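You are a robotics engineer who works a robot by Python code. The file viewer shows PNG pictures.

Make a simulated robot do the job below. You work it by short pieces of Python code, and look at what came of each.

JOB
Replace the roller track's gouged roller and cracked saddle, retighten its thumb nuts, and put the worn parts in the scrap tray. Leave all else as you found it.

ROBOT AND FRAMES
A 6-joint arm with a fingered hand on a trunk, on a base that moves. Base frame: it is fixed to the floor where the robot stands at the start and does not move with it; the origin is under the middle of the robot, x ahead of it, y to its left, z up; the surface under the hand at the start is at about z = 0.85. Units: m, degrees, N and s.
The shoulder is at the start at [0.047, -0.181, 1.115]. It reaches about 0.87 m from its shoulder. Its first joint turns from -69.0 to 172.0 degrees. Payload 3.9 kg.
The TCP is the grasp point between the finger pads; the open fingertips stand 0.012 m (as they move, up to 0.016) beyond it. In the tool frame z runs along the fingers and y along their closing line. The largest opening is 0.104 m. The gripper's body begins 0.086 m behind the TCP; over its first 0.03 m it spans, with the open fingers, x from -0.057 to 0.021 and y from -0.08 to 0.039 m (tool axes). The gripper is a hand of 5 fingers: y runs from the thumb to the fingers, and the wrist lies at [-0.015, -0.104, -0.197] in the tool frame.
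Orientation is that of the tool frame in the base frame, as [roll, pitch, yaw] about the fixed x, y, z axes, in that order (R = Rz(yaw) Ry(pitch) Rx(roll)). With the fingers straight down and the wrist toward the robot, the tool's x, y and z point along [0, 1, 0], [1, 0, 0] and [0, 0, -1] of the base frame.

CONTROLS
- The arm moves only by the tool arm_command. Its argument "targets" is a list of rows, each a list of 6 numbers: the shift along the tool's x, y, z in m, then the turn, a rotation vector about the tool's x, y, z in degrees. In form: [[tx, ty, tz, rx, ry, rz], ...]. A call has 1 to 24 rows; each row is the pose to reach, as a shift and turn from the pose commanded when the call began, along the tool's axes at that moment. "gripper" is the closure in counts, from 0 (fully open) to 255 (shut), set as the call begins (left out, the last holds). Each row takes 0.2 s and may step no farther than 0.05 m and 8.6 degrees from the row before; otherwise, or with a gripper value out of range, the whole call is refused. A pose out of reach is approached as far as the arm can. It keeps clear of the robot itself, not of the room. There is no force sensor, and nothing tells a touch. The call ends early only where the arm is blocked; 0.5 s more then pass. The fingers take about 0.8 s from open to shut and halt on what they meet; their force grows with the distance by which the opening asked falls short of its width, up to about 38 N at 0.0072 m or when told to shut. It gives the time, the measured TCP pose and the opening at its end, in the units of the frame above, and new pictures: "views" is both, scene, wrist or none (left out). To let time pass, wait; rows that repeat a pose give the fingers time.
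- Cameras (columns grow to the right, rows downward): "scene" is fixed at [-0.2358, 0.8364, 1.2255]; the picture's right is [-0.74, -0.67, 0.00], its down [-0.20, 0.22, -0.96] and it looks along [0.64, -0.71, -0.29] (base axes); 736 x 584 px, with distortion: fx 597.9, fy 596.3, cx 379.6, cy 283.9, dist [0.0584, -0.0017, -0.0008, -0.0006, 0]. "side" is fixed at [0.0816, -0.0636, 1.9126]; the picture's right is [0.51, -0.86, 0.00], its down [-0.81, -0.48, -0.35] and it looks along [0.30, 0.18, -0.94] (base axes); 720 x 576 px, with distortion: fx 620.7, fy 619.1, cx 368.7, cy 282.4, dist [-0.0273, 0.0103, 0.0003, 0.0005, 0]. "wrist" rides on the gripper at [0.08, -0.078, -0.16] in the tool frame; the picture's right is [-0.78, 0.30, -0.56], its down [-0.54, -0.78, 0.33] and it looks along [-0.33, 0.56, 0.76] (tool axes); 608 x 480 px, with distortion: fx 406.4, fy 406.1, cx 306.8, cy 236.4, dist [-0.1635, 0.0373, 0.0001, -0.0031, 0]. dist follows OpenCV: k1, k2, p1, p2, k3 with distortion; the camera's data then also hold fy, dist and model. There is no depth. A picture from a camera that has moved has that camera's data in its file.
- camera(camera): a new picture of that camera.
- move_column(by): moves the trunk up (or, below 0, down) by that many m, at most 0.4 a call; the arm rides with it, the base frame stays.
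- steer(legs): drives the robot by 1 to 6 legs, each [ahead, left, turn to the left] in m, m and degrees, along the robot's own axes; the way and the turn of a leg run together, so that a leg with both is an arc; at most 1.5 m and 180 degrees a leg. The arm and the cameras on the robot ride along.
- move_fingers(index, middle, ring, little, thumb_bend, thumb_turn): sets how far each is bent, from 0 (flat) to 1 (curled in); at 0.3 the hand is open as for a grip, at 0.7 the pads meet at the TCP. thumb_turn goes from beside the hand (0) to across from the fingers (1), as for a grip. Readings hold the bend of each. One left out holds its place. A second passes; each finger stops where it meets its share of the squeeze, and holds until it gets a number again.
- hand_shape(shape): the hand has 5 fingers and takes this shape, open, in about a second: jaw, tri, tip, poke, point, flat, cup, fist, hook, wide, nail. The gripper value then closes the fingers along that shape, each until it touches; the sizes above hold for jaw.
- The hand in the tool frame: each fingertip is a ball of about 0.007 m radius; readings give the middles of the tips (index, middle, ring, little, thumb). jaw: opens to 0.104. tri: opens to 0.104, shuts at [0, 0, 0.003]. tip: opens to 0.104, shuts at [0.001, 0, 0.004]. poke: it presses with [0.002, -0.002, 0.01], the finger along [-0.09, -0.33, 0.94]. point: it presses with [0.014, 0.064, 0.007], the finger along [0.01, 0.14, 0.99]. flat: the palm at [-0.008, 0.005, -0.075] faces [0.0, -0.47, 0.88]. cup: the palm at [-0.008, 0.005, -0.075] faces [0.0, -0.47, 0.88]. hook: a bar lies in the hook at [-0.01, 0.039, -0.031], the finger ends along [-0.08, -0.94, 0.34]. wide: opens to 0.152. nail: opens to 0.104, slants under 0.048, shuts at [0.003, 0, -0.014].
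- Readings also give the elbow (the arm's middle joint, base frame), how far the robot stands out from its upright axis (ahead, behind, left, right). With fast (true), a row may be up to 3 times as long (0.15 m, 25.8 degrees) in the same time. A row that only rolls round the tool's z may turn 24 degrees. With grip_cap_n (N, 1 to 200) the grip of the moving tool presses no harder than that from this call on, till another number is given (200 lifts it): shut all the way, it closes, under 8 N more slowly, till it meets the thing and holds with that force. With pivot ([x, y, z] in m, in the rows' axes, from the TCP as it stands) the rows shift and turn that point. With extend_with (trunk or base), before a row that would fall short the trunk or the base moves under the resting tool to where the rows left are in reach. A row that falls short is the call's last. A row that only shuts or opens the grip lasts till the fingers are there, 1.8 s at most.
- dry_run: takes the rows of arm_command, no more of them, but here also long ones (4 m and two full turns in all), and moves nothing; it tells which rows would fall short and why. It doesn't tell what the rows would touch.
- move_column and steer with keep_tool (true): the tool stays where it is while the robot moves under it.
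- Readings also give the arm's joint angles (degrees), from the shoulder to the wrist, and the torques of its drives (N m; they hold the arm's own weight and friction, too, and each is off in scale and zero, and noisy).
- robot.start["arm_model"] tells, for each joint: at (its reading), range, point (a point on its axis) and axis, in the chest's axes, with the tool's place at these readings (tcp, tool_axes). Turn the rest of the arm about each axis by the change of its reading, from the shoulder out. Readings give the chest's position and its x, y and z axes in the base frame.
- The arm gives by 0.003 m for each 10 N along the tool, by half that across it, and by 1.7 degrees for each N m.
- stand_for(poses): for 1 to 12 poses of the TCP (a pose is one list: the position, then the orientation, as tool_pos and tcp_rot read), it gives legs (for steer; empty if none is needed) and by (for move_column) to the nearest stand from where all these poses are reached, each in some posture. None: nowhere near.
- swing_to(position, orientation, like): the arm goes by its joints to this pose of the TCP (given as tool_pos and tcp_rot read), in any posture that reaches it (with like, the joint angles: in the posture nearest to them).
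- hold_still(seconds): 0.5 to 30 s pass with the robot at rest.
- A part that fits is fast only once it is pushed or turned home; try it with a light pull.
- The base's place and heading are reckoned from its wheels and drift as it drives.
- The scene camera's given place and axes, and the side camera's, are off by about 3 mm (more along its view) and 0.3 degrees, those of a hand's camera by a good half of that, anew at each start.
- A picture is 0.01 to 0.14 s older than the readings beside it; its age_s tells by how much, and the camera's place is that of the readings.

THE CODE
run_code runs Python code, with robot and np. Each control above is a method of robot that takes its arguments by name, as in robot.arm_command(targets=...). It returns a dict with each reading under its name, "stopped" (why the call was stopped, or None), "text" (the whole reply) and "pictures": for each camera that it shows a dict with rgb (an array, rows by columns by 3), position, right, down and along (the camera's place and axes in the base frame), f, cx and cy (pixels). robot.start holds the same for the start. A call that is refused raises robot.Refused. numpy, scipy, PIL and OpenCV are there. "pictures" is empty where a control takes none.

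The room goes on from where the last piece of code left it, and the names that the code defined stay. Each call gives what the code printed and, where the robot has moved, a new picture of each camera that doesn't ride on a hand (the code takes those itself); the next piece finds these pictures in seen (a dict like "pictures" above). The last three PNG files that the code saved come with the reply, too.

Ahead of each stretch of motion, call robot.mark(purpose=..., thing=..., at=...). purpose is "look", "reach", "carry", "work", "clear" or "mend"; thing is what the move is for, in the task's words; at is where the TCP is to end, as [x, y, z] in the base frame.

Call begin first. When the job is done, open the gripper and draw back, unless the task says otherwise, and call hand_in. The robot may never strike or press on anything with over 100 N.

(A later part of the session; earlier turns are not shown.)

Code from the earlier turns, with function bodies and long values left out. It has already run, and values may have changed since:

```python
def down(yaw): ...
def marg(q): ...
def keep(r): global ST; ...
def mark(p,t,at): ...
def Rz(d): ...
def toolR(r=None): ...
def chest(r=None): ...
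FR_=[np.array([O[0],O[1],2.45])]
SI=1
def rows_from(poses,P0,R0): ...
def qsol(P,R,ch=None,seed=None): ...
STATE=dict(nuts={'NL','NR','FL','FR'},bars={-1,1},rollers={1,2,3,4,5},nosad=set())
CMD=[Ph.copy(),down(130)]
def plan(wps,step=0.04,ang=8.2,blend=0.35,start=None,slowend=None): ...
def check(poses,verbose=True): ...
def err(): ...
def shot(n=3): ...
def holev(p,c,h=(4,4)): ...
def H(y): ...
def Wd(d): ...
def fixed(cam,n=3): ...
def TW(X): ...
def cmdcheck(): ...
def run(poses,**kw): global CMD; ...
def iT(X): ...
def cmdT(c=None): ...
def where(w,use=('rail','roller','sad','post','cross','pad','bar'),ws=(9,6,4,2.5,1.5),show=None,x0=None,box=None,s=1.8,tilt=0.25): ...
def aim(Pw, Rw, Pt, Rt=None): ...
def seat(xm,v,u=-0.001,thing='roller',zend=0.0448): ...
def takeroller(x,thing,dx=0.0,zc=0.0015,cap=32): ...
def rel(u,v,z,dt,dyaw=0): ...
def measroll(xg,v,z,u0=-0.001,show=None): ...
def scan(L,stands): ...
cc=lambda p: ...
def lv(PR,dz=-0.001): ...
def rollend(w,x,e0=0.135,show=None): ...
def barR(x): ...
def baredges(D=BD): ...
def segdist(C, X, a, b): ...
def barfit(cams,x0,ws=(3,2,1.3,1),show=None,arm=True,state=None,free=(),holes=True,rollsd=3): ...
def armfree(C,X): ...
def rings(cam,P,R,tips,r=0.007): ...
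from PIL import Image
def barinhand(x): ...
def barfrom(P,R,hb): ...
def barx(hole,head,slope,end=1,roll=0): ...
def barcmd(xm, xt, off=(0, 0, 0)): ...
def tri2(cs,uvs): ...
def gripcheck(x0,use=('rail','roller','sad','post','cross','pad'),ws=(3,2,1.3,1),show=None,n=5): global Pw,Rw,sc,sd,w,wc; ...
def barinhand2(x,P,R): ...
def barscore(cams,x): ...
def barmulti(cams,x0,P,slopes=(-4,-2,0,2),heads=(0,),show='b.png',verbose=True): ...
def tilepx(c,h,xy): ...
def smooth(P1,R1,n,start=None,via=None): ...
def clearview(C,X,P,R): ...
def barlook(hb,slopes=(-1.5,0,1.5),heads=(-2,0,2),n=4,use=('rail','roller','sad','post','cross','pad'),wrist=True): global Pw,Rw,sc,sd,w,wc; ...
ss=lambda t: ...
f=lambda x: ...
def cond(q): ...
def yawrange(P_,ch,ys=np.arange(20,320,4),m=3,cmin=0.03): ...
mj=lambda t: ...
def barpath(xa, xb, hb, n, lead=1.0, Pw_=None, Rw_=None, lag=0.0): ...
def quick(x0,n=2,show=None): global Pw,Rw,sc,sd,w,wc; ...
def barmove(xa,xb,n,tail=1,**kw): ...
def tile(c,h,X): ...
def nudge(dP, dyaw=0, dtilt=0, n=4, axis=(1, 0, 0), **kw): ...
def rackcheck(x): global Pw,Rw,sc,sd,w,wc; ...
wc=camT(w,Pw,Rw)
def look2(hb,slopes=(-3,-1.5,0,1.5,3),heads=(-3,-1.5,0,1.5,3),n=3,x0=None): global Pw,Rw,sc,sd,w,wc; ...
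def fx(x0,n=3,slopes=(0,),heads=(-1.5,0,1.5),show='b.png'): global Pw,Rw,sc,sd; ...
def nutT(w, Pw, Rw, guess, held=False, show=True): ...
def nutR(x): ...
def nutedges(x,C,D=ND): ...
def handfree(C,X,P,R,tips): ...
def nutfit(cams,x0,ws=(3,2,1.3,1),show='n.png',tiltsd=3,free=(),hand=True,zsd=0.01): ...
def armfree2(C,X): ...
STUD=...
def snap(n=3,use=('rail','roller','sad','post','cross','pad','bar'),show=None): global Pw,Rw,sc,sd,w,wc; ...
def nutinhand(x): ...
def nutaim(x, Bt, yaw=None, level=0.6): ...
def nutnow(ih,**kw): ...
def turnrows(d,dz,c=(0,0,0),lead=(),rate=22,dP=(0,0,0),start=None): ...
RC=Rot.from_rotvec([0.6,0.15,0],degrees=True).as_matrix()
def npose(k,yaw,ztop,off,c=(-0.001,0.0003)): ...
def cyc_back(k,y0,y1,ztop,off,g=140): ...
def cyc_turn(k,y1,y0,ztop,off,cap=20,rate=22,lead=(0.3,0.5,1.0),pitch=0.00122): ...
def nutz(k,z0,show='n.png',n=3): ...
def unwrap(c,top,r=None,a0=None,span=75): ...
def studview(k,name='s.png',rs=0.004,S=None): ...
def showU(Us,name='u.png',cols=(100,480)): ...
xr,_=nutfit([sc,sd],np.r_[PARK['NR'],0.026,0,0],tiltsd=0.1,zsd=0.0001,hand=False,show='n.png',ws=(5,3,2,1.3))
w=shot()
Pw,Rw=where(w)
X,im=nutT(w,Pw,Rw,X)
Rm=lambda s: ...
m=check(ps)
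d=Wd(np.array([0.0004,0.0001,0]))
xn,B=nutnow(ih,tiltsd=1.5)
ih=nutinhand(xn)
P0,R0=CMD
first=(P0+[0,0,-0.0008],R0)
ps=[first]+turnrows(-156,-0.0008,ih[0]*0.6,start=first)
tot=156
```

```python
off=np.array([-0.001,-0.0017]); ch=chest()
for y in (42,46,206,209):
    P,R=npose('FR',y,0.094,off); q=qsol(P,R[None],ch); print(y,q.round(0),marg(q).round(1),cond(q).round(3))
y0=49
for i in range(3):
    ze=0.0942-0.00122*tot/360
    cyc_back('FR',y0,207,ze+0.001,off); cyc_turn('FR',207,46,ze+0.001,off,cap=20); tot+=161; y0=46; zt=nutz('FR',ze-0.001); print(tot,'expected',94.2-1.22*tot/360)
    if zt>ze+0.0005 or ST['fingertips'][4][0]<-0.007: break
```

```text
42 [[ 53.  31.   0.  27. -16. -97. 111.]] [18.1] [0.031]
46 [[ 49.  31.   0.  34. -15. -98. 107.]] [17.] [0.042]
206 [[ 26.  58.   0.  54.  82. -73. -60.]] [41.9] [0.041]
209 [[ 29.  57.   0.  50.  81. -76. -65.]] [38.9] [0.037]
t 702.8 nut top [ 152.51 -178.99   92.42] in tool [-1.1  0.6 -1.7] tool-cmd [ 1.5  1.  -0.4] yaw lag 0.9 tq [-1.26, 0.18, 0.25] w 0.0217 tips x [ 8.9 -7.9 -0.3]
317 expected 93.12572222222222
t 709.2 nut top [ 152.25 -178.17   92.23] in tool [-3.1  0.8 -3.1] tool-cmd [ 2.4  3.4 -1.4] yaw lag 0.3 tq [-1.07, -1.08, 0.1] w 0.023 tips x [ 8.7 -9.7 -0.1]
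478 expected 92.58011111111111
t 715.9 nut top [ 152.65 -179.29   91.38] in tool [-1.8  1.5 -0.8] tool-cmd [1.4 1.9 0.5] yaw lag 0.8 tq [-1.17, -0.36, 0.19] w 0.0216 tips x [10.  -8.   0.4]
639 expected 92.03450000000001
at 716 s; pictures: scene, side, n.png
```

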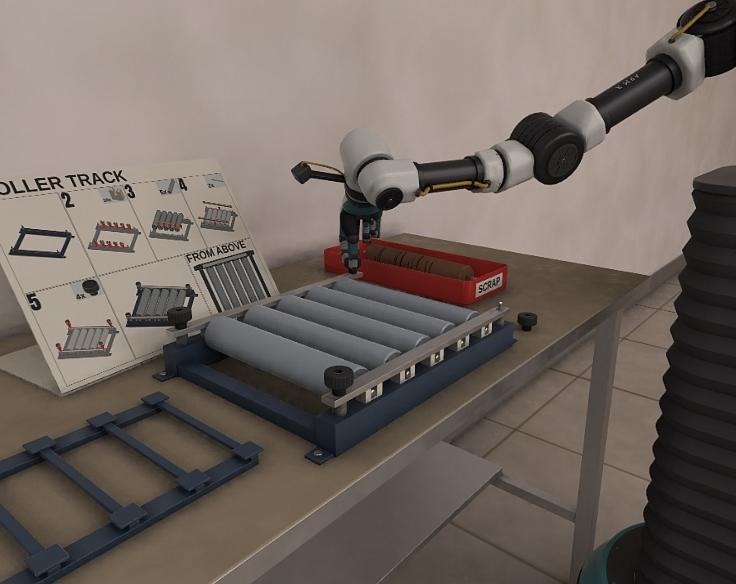

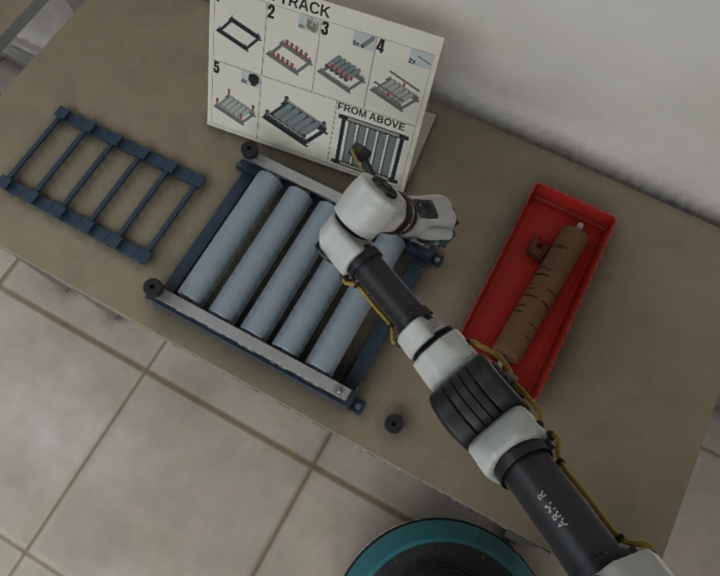

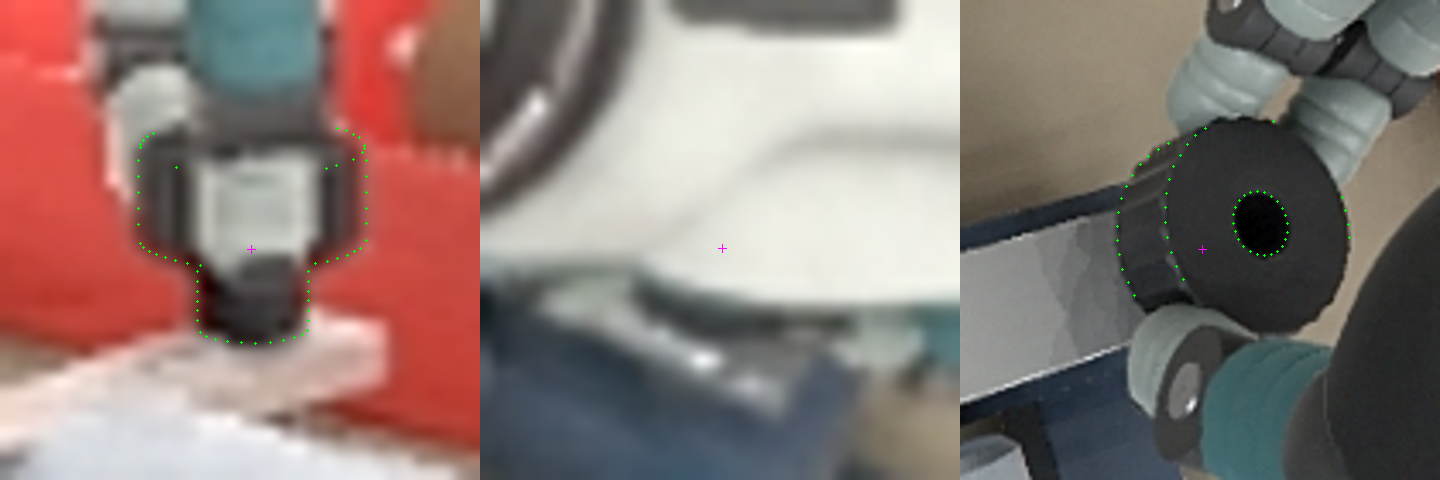

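```python
for i in range(3):
    ze=0.0942-0.00122*tot/360
    cyc_back('FR',46,207,ze-0.0005,off); cyc_turn('FR',207,46,ze-0.0005,off,cap=20); tot+=161; zt=nutz('FR',ze-0.001); print(tot,'expected',94.2-1.22*tot/360)
    if zt>ze+0.0005 or ST['fingertips'][4][0]<-0.006: break
```

```text
t 721.9 nut top [ 152.3  -178.73   91.46] in tool [-1.6  1.2 -3.9] tool-cmd [ 1.1  2.  -0.4] yaw lag 0.5 tq [-1.34, -0.12, 0.24] w 0.0232 tips x [ 8.8 -8.5 -1.6]
800 expected 91.4888888888889
t 728.2 nut top [ 152.22 -177.56   90.85] in tool [-0.2 -0.6 -6.6] tool-cmd [ 1.4  0.9 -3.2] yaw lag 0.7 tq [-1.18, -0.34, 0.26] w 0.0203 tips x [ 9.2 -8.5 -0.9]
961 expected 90.94327777777778
t 734.3 nut top [ 152.45 -178.64   90.52] in tool [-0.3  1.1 -4.3] tool-cmd [ 0.5  1.2 -0.6] yaw lag 0.6 tq [-1.88, 0.62, 0.4] w 0.0233 tips x [ 9.6 -8.9 -2.2]
1122 expected 90.39766666666667
at 734 s; pictures: scene, side, n.png
```

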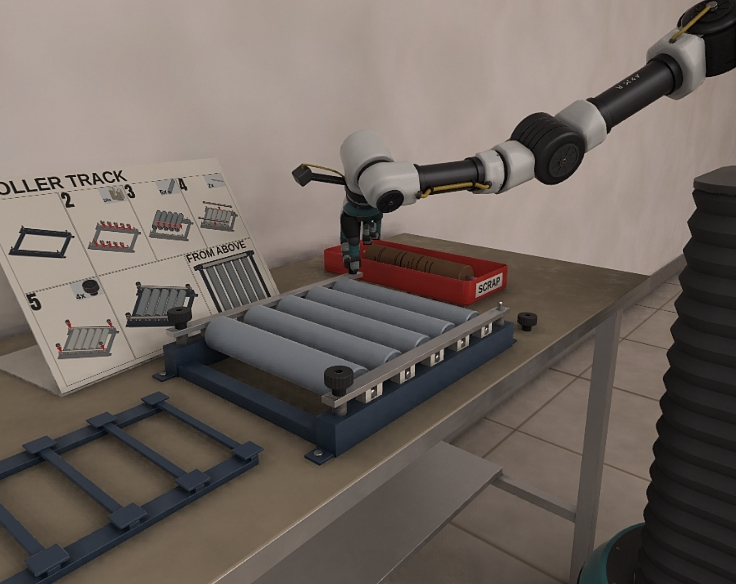

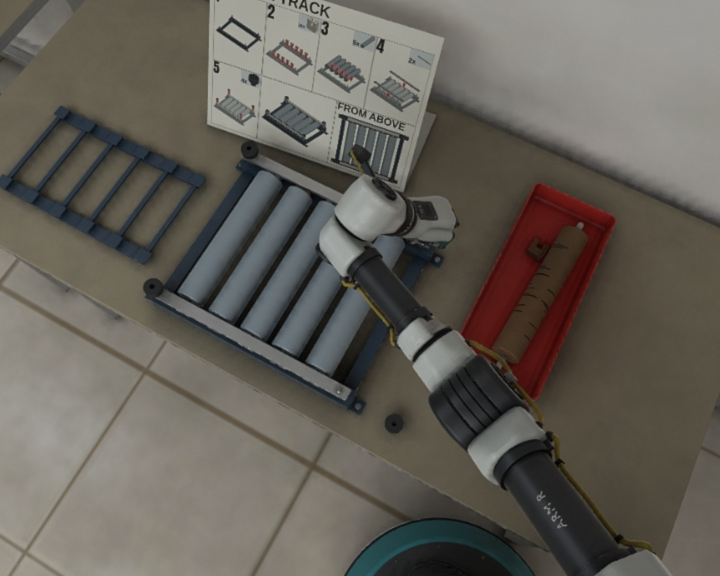

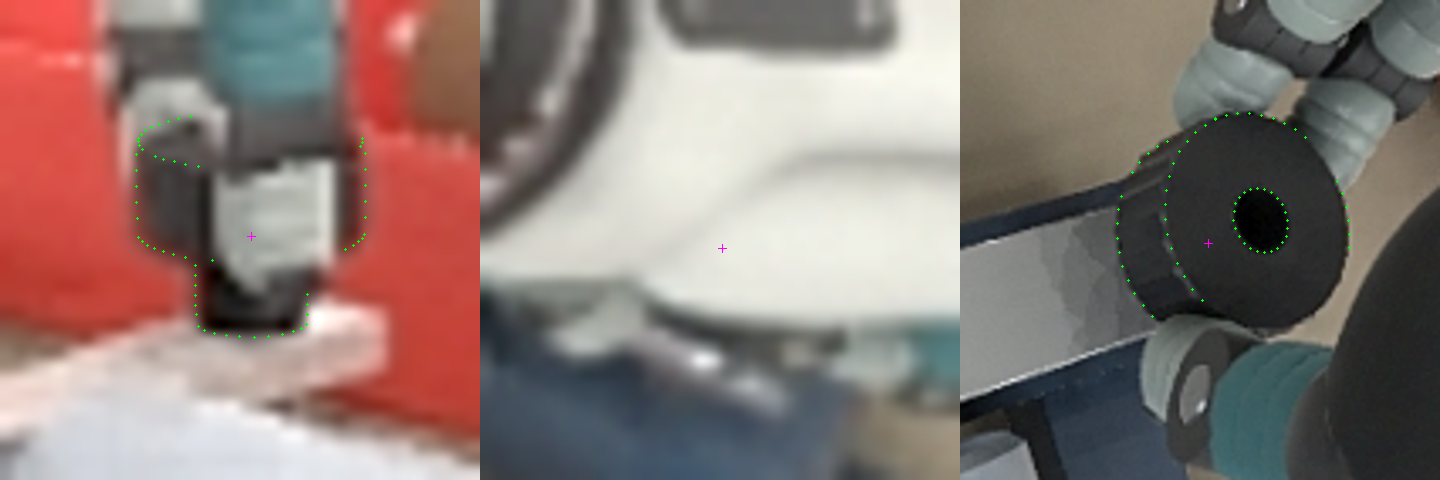

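```python
ze=0.0903; zg=ze-0.001
def seatturn(k,ys,zg,off,cap=30,first=True):
    # clockwise turn in pieces; ends where the thumb is pushed aside by the nut's resistance
    for i,(a,b) in enumerate(zip(ys[:-1],ys[1:])):
        lead=(0.3,0.5,1.0) if (i==0 and first) else (); rest=a-b-sum(lead)
        if rest>30: n=int(np.ceil((rest-16)/20)); st=np.r_[lead,8,[(rest-16)/n]*n,8]
        else: n=int(np.ceil(rest/8)); st=np.r_[lead,[rest/n]*n]
        ps=[npose(k,a-x,zg,off) for x in np.cumsum(st)]; assert check(ps,False)>0; run(ps,gripper=255,grip_cap_n=cap)
        tx=np.array(ST['fingertips'])[[0,1,4],0]*1e3; yl=(np.degrees(np.arctan2(toolR()[1,0],toolR()[0,0])-np.arctan2(CMD[1][1,0],CMD[1][0,0]))+180)%360-180
        print('yaw',b,'tips',tx,'lag',round(yl,2),ST['joint torques'][4:])
        if tx[2]<-5.5: break
    return b
cyc_back('FR',46,207,zg,off); y=seatturn('FR',[207,95,46],zg,off); tot+=207-y; zt=nutz('FR',ze-0.0005,n=4)
```

```text
yaw 95 tips [11.6 -4.8 -3.1] lag 0.5 [-1.07, -0.94, 0.08]
yaw 46 tips [ 9.9 -5.9 -9.6] lag 1.3 [-1.07, -1.69, 0.31]
t 742.2 nut top [ 152.57 -179.37   89.47] in tool [-4.9  1.3 -2.6] tool-cmd [3.6 3.9 0.6] yaw lag 1.3 tq [-1.07, -1.69, 0.31] w 0.0178 tips x [ 9.9 -5.9 -9.6]
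at 742 s; pictures: scene, side, n.png
```

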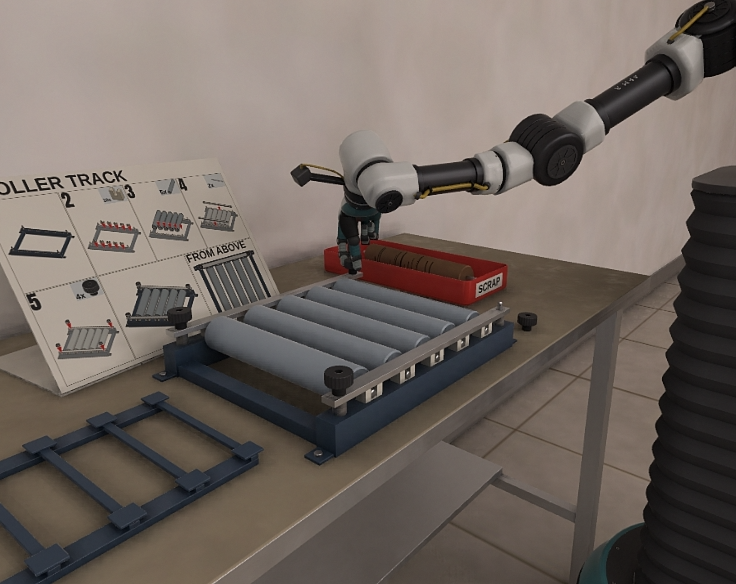

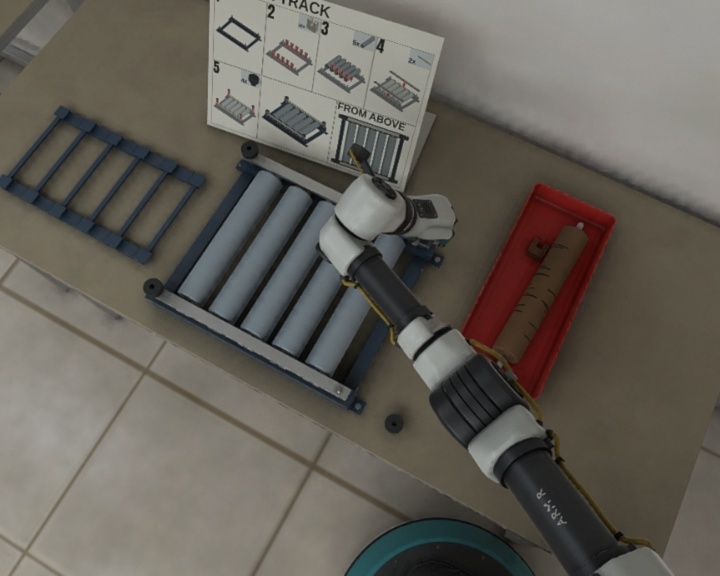

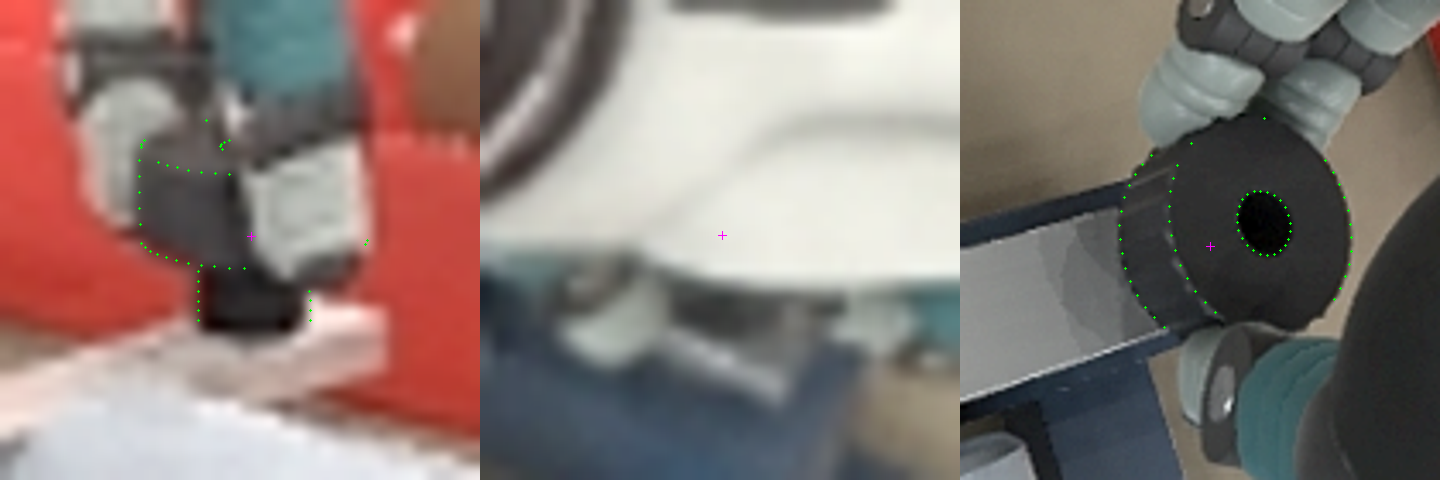

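```python
zg=ze-0.0015; topFR=np.array([0.1521,-0.178,0.0903])
cyc_back('FR',46,200,zg,off); z_=nutz('FR',ze,n=6); Ua=unwrap(wc,topFR); a0=Ua[1]-20; Ua=unwrap(wc,topFR,a0=a0)
ps=[npose('FR',y,zg,off) for y in (199.8,199.5,199.1,198.5,193,185,177,170,166)]
run(ps,gripper=255,grip_cap_n=30); z_=nutz('FR',ze,n=6); Ub=unwrap(wc,topFR,a0=a0); showU([Ua,Ub],cols=(200,420))
```

```text
t 745.0 nut top [ 152.46 -177.87   89.52] in tool [-3.   1.  -5.9] tool-cmd [-0.   0.4 -2.2] yaw lag 0.8 tq [-0.36, 0.38, 0.15] w 0.0482 tips x [ 8.4 -9.6  0.6]
t 747.2 nut top [ 152.77 -177.97   89.65] in tool [-5.7  1.7 -6.5] tool-cmd [-3.1  1.3 -2.7] yaw lag 1.5 tq [-1.88, 0.63, 0.14] w 0.0213 tips x [  9.7 -11.   -3. ]
at 747 s; pictures: scene, side, n.png, u.png
```

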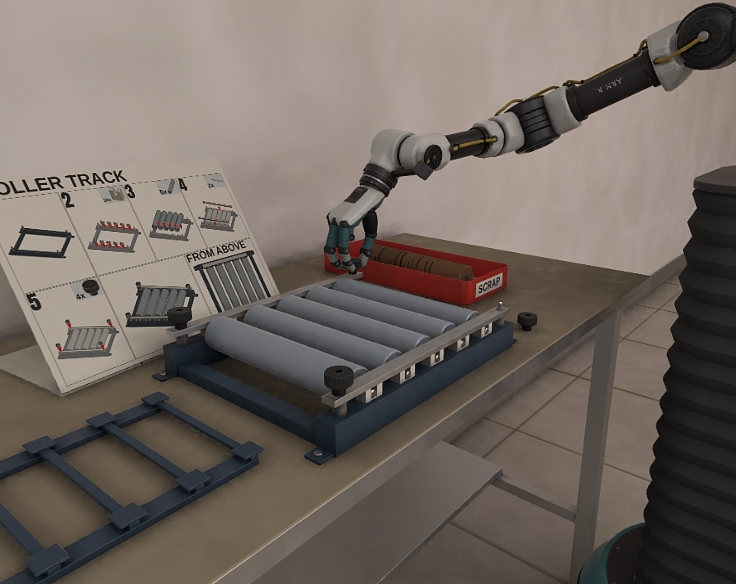

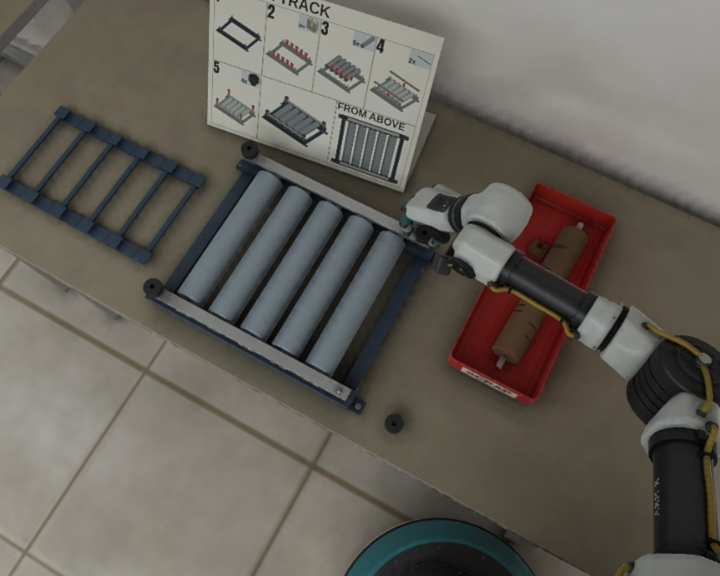

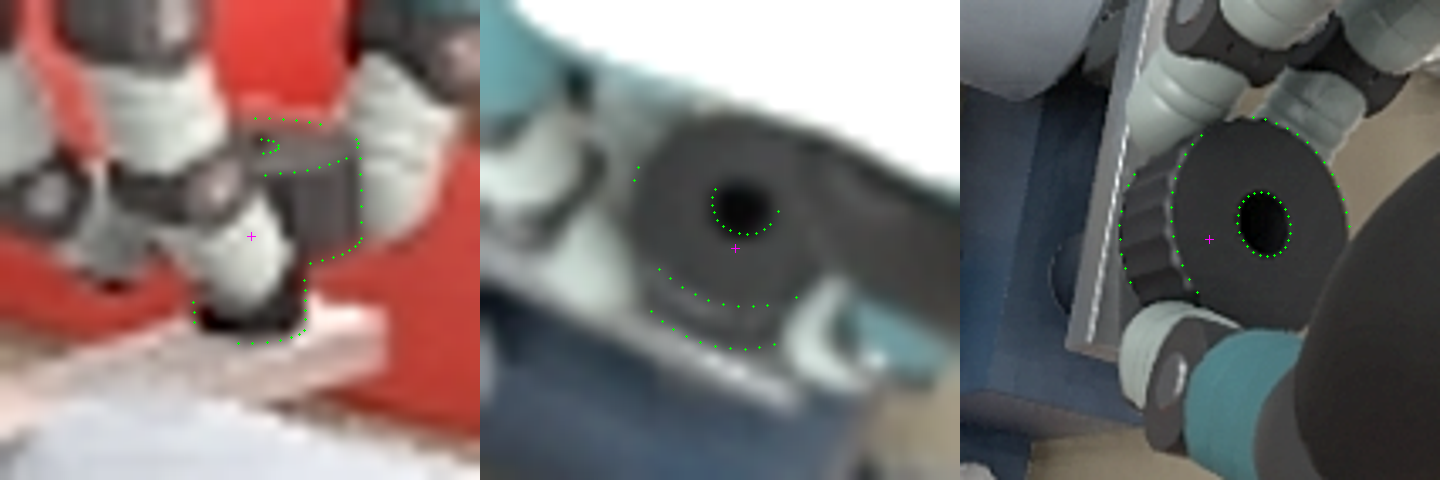

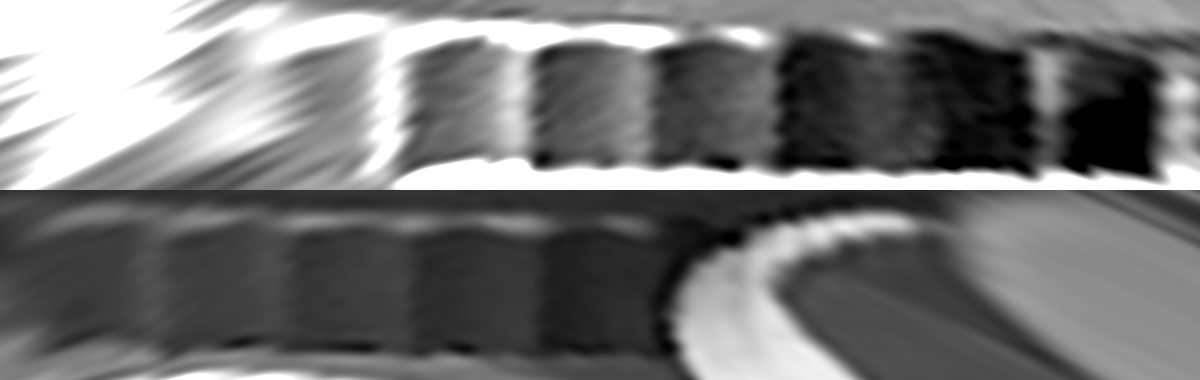

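```python
run([npose('FR',y,zg,off) for y in (164,160.5,158)]); z_=nutz('FR',ze,n=6); Uc=unwrap(wc,topFR,a0=a0); showU([Ua,Ub,Uc],cols=(80,280))
```

```text
t 748.1 nut top [ 152.4  -178.32   90.27] in tool [-6.9  1.7 -6.6] tool-cmd [-4.6  2.  -2.1] yaw lag 1.9 tq [-2.35, 0.06, 0.21] w 0.0204 tips x [  9.7 -11.   -5.1]
at 748 s; pictures: scene, side, n.png, u.png
```

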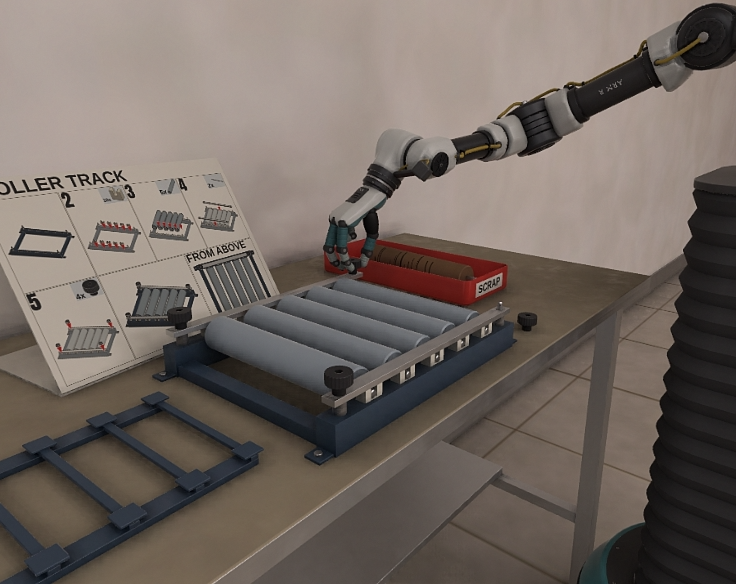

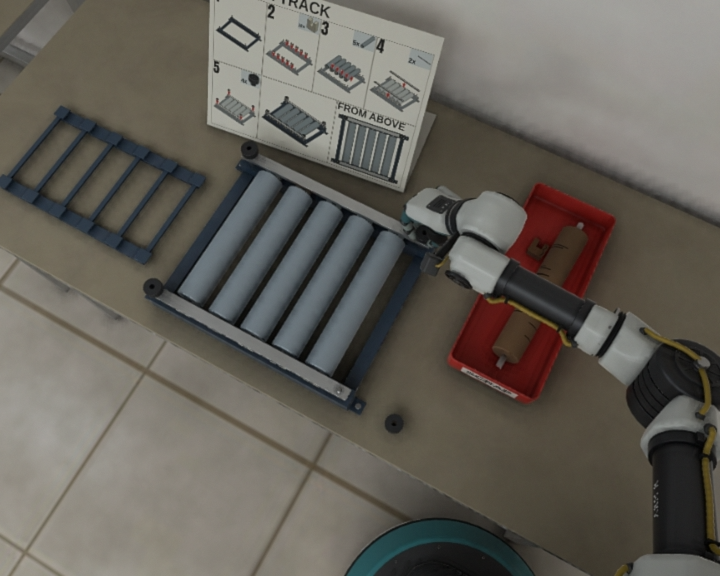

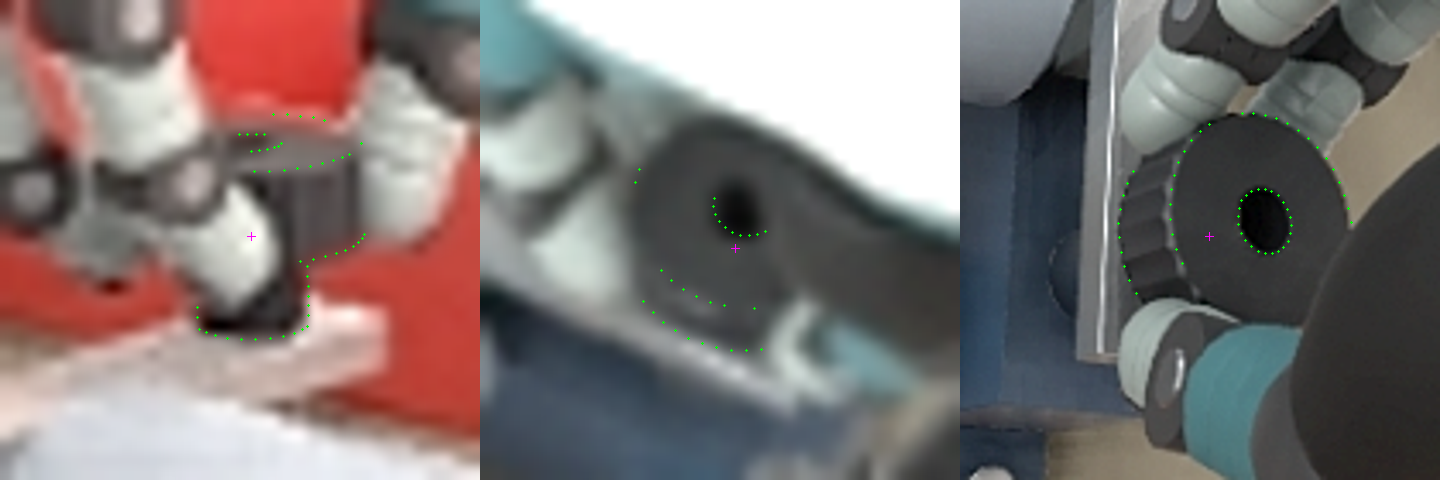

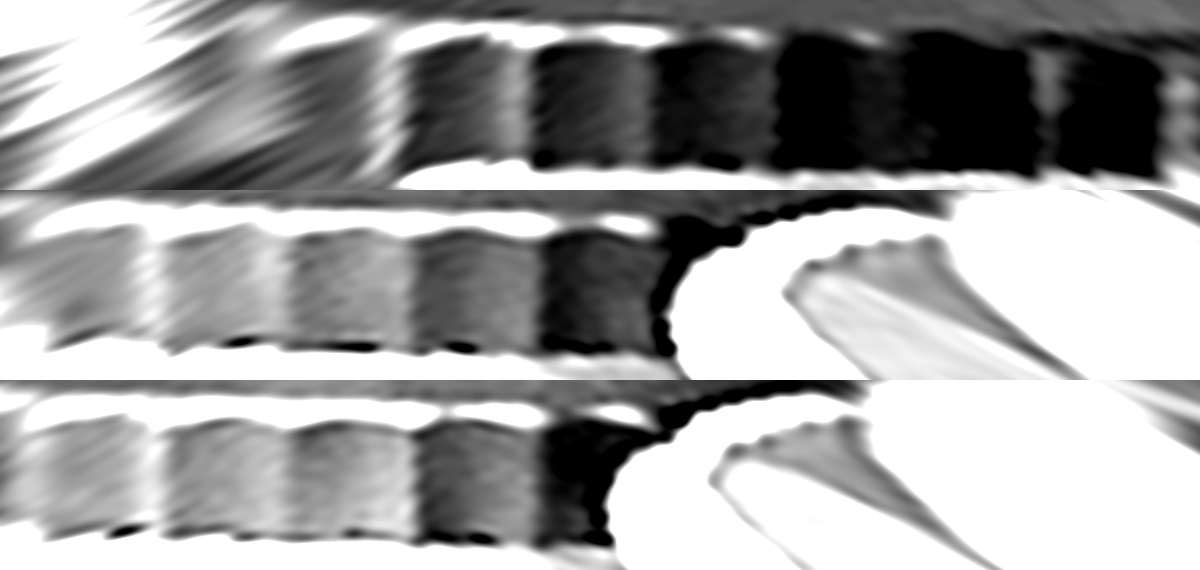

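```python
STATE['nuts']={'NL','FL','FR'}
P0=CMD[0].copy(); R0=CMD[1].copy(); Rg=Rz(FR_[SI][2])@RC@down(225); Ph=TW([xr[0]-0.0005,xr[1]-0.001,0.058])
rel=[(P0+[0,0,0.0003],R0),(P0+[0,0,0.001],Rz(2)@R0),(P0+[0,0,0.009],Rz(6)@R0),(P0+[0,0,0.032],Rz(12)@R0)]
ps=plan([(TW([0.10,-0.20,0.128]),Rz(FR_[SI][2])@down(180)),(TW([xr[0]+0.015,xr[1]+0.003,0.10]),Rz(-3)@Rg),(Ph,Rg,0.025)],start=rel[-1])
m=check(rel+ps); ch=chest(); print([cond(qsol(p,r[None],ch)).round(3)[0].item() for p,r in ps]); print(np.array([iT(p) for p,_ in ps]).round(3).tolist()); assert m>0
mark('clear','far right thumb nut',rel[-1][0]); run(rel,gripper=140)
mark('reach','near right thumb nut',Ph-[0,0,0.034]); run(ps)
w=shot(); Pw,Rw=where(w); X,im=nutT(w,Pw,Rw,[xr[0],xr[1],0.026]); im.save('n.png'); Image.fromarray(w['rgb'].astype(np.uint8)).save('w.png'); print('hole FR',holev(fixed('scene',6),(352.1,259)))
```

```text
rows 15 min margin -99.0 at 5 max dq 10.0 lowest elbow [ 0.0022 -0.573   1.1623]
[0.031, 0.0, 0.0, 0.0, 0.0, 0.0, 0.0, 0.0, 0.0, 0.0, 0.015]
[[0.136, -0.185, 0.121], [0.104, -0.198, 0.126], [0.066, -0.211, 0.124], [0.028, -0.223, 0.119], [-0.008, -0.235, 0.115], [-0.045, -0.247, 0.111], [-0.081, -0.258, 0.106], [-0.118, -0.27, 0.102], [-0.14, -0.277, 0.087], [-0.148, -0.279, 0.066], [-0.152, -0.28, 0.058]]
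Traceback (most recent call last):
  File "code285", line 5, in <module>
    m=check(rel+ps); ch=chest(); print([cond(qsol(p,r[None],ch)).round(3)[0].item() for p,r in ps]); print(np.array([iT(p) for p,_ in ps]).round(3).tolist()); assert m>0
                                                                                                                                                                      ^^^
AssertionError
at 748 s; pictures: none, as the robot has not moved
```

```python
ch=chest(); ys=np.arange(40,300,10); Rs=np.array([down(H(y)) for y in ys]); print('yaw      ',' '.join('%3d'%y for y in ys))
for v in (-0.12,-0.2,-0.28):
  for u in (0.15,0.10,0.05,0,-0.05,-0.10,-0.15):
    q=qsol(TW([u,v,0.12]),Rs,ch); c=cond(q); m=marg(q)
    print('%5.2f %5.2f'%(u,v),' '.join(('%3d'%(100*a) if b>0 else '  .') for a,b in zip(c,m)))
  print()
```

```text
yaw        40  50  60  70  80  90 100 110 120 130 140 150 160 170 180 190 200 210 220 230 240 250 260 270 280 290
 0.15 -0.12   .   .   .   4   6   7   7   8   8   8   7   7   6   6   5   4   2   .   .   .   .   .   .   .   .   .
 0.10 -0.12   .   2   5   7   8   9   9   9   9   9   8   8   7   7   6   6   5   4   2   .   .   .   .   .   .   .
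 0.05 -0.12   3   6   7   8   9  10  10  10  10   9   9   8   8   7   7   7   7   6   5   4   2   .   .   .   .   .
 0.00 -0.12   .   8   9  10  11  11  11  11  11  10  10   9   8   8   8   7   7   7   7   6   6   4   3   .   .   .
-0.05 -0.12   .   .   .  11  12  12  12  12  12  11  10  10   9   9   8   8   8   8   8   8   7   7   6   4   .   .
-0.10 -0.12   .   .   .   .  13  13  13  13  13  12  11  10  10   9   9   9   9   9   9   9   8   8   7   7   .   .
-0.15 -0.12   .   .   .   .  13  14  14  14  13  12  12  11  10  10   9   9   9   9   9  10  10   9   9   8   .   .

 0.15 -0.20   5   6   7   7   8   7   7   6   5   3   2   .   .   0   2   3   4   4   3   .   .   .   .   .   .   .
 0.10 -0.20   .   .   8   8   8   8   7   6   5   3   1   .   .   .   .   0   3   4   4   4   3   2   .   .   .   .
 0.05 -0.20   .   .   .   9   9   8   8   7   6   4   2   .   .   .   .   .   .   3   4   5   5   5   4   .   .   .
 0.00 -0.20   .   .   .   .   .   9   9   8   7   5   4   2   .   .   .   .   .   1   3   4   5   6   6   6   .   .
-0.05 -0.20   .   .   .   .   .  11  10   9   8   7   6   5   3   1   .   .   .   1   3   4   5   6   7   7   .   .
-0.10 -0.20   .   .   .   .   .  12  11  10   9   8   7   6   5   4   4   3   2   3   4   5   6   7   7   8   8   .
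-0.15 -0.20   .   .   .   .   .  13  12  11  10   9   8   8   7   6   5   5   5   5   5   6   6   7   8   8   9   .

 0.15 -0.28   .   .   5   4   3   .   .   .   .   .   .   .   .   .   .   .   .   .   2   3   3   .   .   .   .   .
 0.10 -0.28   .   .   .   4   3   0   .   .   .   .   .   .   .   .   .   .   .   .   .   .   2   3   4   4   .   .
 0.05 -0.28   .   .   .   .   4   3   .   .   .   .   .   .   .   .   .   .   .   .   .   .   .   2   4   4   5   .
 0.00 -0.28   .   .   .   .   .   .   3   0   .   .   .   .   .   .   .   .   .   .   .   .   .   .   2   4   5   6
-0.05 -0.28   .   .   .   .   .   .   5   4   3   .   .   .   .   .   .   .   .   .   .   .   .   .   1   4   5   6
-0.10 -0.28   .   .   .   .   .   .   .   6   5   4   3   .   .   .   .   .   .   .   .   .   .   .   2   4   5   6
-0.15 -0.28   .   .   .   .   .   .   9   8   7   6   5   4   3   0   .   .   .   .   .   .   .   .   3   4   6   7
at 748 s; pictures: none, as the robot has not moved
```

```python
P0=CMD[0].copy(); R0=CMD[1].copy(); Q=Rz(FR_[SI][2]); Rg=Q@RC@down(125); Ph=TW([xr[0]-0.0005,xr[1]-0.001,0.058])
rel=[(P0+[0,0,0.0003],R0),(P0+[0,0,0.001],R0),(P0+[0,0,0.009],Rz(-3)@R0),(P0+[0,0,0.030],Rz(-11)@R0)]
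ps=plan([(TW([0.08,-0.178,0.122]),Q@down(118)),(TW([-0.06,-0.215,0.115]),Q@down(116)),(TW([xr[0]+0.008,xr[1]+0.005,0.09]),Rz(-2)@Rg),(Ph,Rg,0.025)],start=rel[-1])
m=check(rel+ps); ch=chest(); cs=[cond(qsol(p,r[None],ch)).round(3)[0].item() for p,r in rel+ps]; print(cs); print(np.array([iT(p) for p,_ in ps]).round(3).tolist()); assert m>0 and min(cs)>0.025
mark('clear','far right thumb nut',rel[-1][0]); run(rel,gripper=140)
mark('reach','near right thumb nut',Ph-[0,0,0.034]); run(ps)
w=shot(); Pw,Rw=where(w); X,im=nutT(w,Pw,Rw,[xr[0],xr[1],0.026]); im.save('n.png'); Image.fromarray(w['rgb'].astype(np.uint8)).save('w.png'); print('hole FR',holev(fixed('scene',6),(352.1,259)))
```

```text
rows 17 min margin 12.3 at 12 max dq 13.0 lowest elbow [-0.2695 -0.6289  0.9841]
[0.056, 0.056, 0.054, 0.047, 0.048, 0.053, 0.062, 0.07, 0.074, 0.074, 0.077, 0.081, 0.082, 0.082, 0.086, 0.091, 0.093]
[[0.143, -0.179, 0.116], [0.126, -0.179, 0.118], [0.107, -0.179, 0.12], [0.087, -0.179, 0.121], [0.058, -0.184, 0.121], [0.022, -0.193, 0.119], [-0.017, -0.204, 0.117], [-0.053, -0.215, 0.114], [-0.086, -0.233, 0.107], [-0.116, -0.255, 0.098], [-0.141, -0.273, 0.085], [-0.149, -0.278, 0.066], [-0.152, -0.28, 0.058]]
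tool in track mm [-147.9 -285.2   56.3] minus command [ 3.7 -5.3 -1.7] rot-cmd [-0.76 -0.64  0.54] minus reading [ 0.6  0.2 -0.8] n 345 med 0.22
nut [-151.6 -279.1   26. ] in tool [ 7.4  0.4 30.2] free z 25.3 fit 0.2
hole FR [346.92 262.59]
at 754 s; pictures: scene, side, n.png, w.png
```

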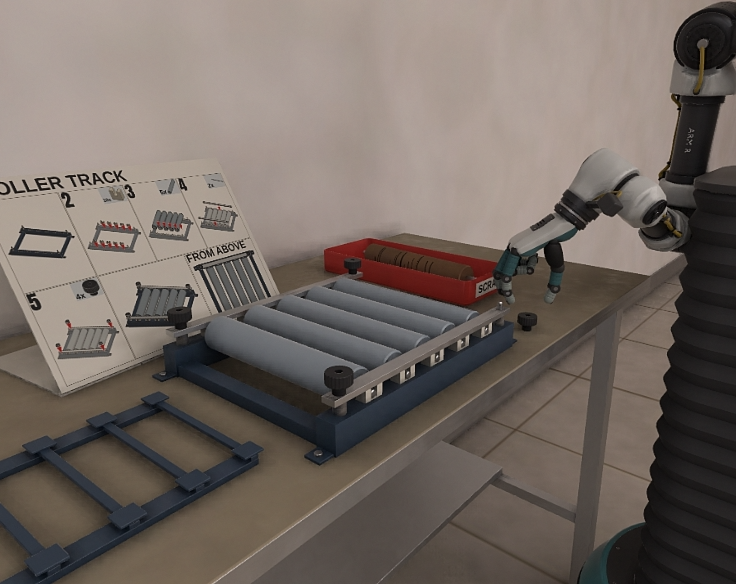

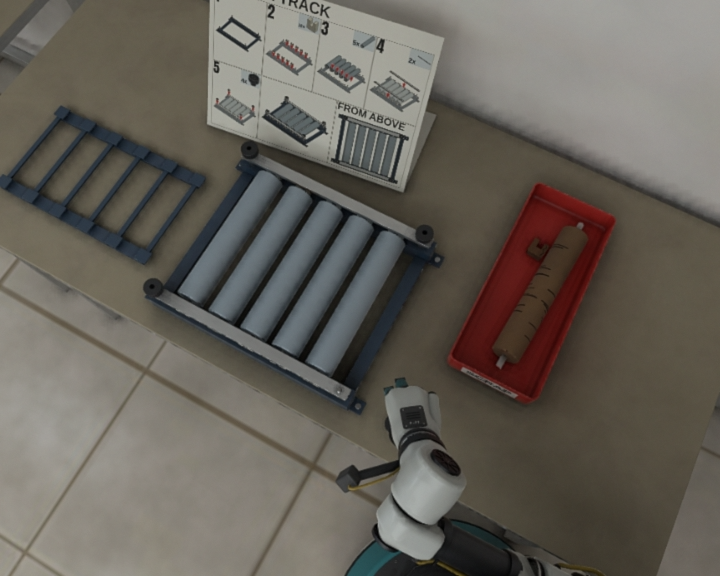

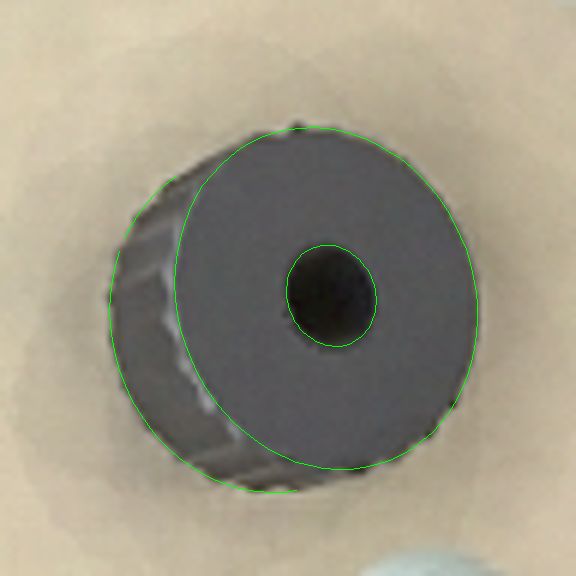

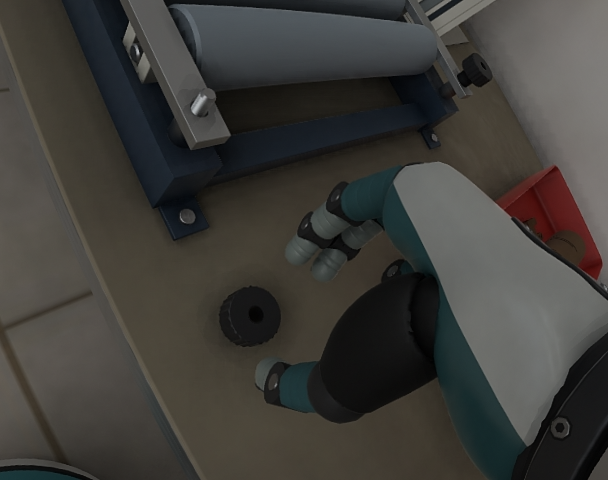

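```python
print(ST['joint torques'],[ (k,v) for k,v in ST.items() if 'joint' in k or 'elbow' in k or 'chest' in k]); print(cmdcheck()*1e3, err(), ST['text'][-600:] if 'text' in ST else '')
```

```text
[3.9, 1.59, -0.33, 6.8, -0.94, 0.4, 0.19] [('joint angles', [-11.8, 2.9, 0.0, 125.0, -27.5, -90.4, 49.7]), ('joint torques', [3.9, 1.59, -0.33, 6.8, -0.94, 0.4, 0.19]), ('elbow', [0.1128, -0.3864, 0.9849]), ("joints allow a turn about the tool's z of", [0.0, -80.0]), ('chest position', [-0.082, -0.4007, 1.3157]), ('chest axes', [[-0.0592, 0.9982, -0.0047], [-0.9982, -0.0592, 0.0023], [0.002, 0.0048, 1.0]])]
true command - my record (mm) [ 2.5 -4.4 -1.7]  reading - record [ 3.4 -5.3 -0.9]
[ 2.5409 -4.3749 -1.6866] (array([ 3.4, -5.3, -0.9]), array([-0.79, -0.73,  0.5 ])) [0.0085, 0.0306, 0.0052], [-0.0085, 0.0313, 0.0038], [-0.0246, -0.007, -0.0564], [-0.0364, -0.0091, -0.0626], [0.0, -0.0318, 0.004]]
joint angles: [-11.8, 2.9, 0.0, 125.0, -27.5, -90.4, 49.7]
joint torques: [3.9, 1.59, -0.33, 6.8, -0.94, 0.4, 0.19]
elbow: [0.1128, -0.3864, 0.9849]
joints allow a turn about the tool's z of: [0.0, -80.0]
trunk travel left (down, up): [-0.418, 0.04]
robot x, y, heading: [-0.087, -0.3724, 93.4]
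stands out: [0.37, 0.324, 0.284, 0.388]
chest position: [-0.082, -0.4007, 1.3157]
chest axes: [[-0.0592, 0.9982, -0.0047], [-0.9982, -0.0592, 0.0023], [0.002, 0.0048, 1.0]]
at 754 s; pictures: scene, side
```

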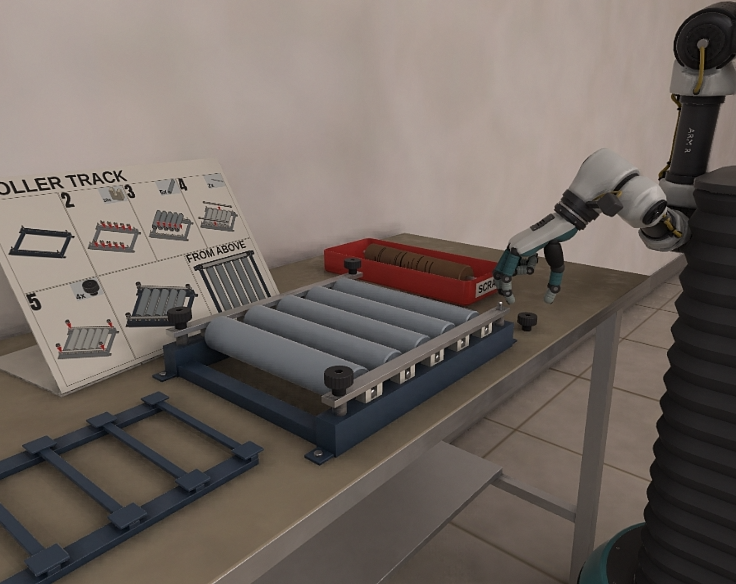

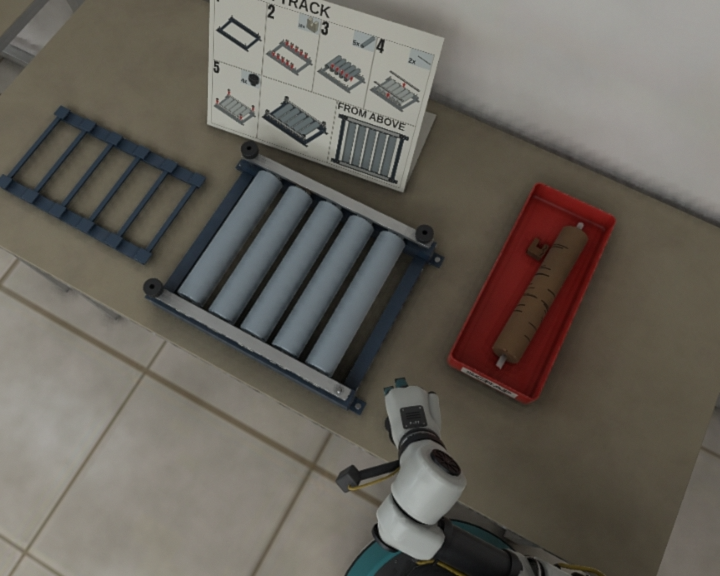

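```python
Rt=down(140); P,R=aim(Pw,Rw,X-[0,0,0.003]-Rt@np.array([-0.0008,0.0002,0]),Rt)
ps=smooth(P,R,6); assert check(ps)>0
r=robot.dry_run(targets=rows_from(ps,*CMD)); print(r['text'][:500])
if 'short' not in r['text'] or 'no row' in r['text'].lower() or 'none' in r['text'].lower():
    run(ps); w=shot(); Pw,Rw=where(w); X,im=nutT(w,Pw,Rw,X); im.save('n.png'); print(ST["joints allow a turn about the tool's z of"])
```

```text
rows 6 min margin 20.1 at 0 max dq 3.0 lowest elbow [-0.2725 -0.6363  0.9869]
every row is in reach
fingertips at the last pose, as now bent (base frame): [[0.224, 0.007, 0.868], [0.238, -0.003, 0.868], [0.229, -0.044, 0.928], [0.237, -0.052, 0.934], [0.194, -0.049, 0.869]]
tool in track mm [-152. -280.   23.] minus command [ 4.1 -6.6 -1.8] rot-cmd [-0.87 -0.66  0.35] minus reading [ 1.1  1.8 -0.9] n 313 med 0.22
nut [-151.5 -279.2   26. ] in tool [ 0.2  0.9 -3. ] free z 26.2 fit 0.23
[10.0, -150.0]
at 756 s; pictures: scene, side, n.png
```

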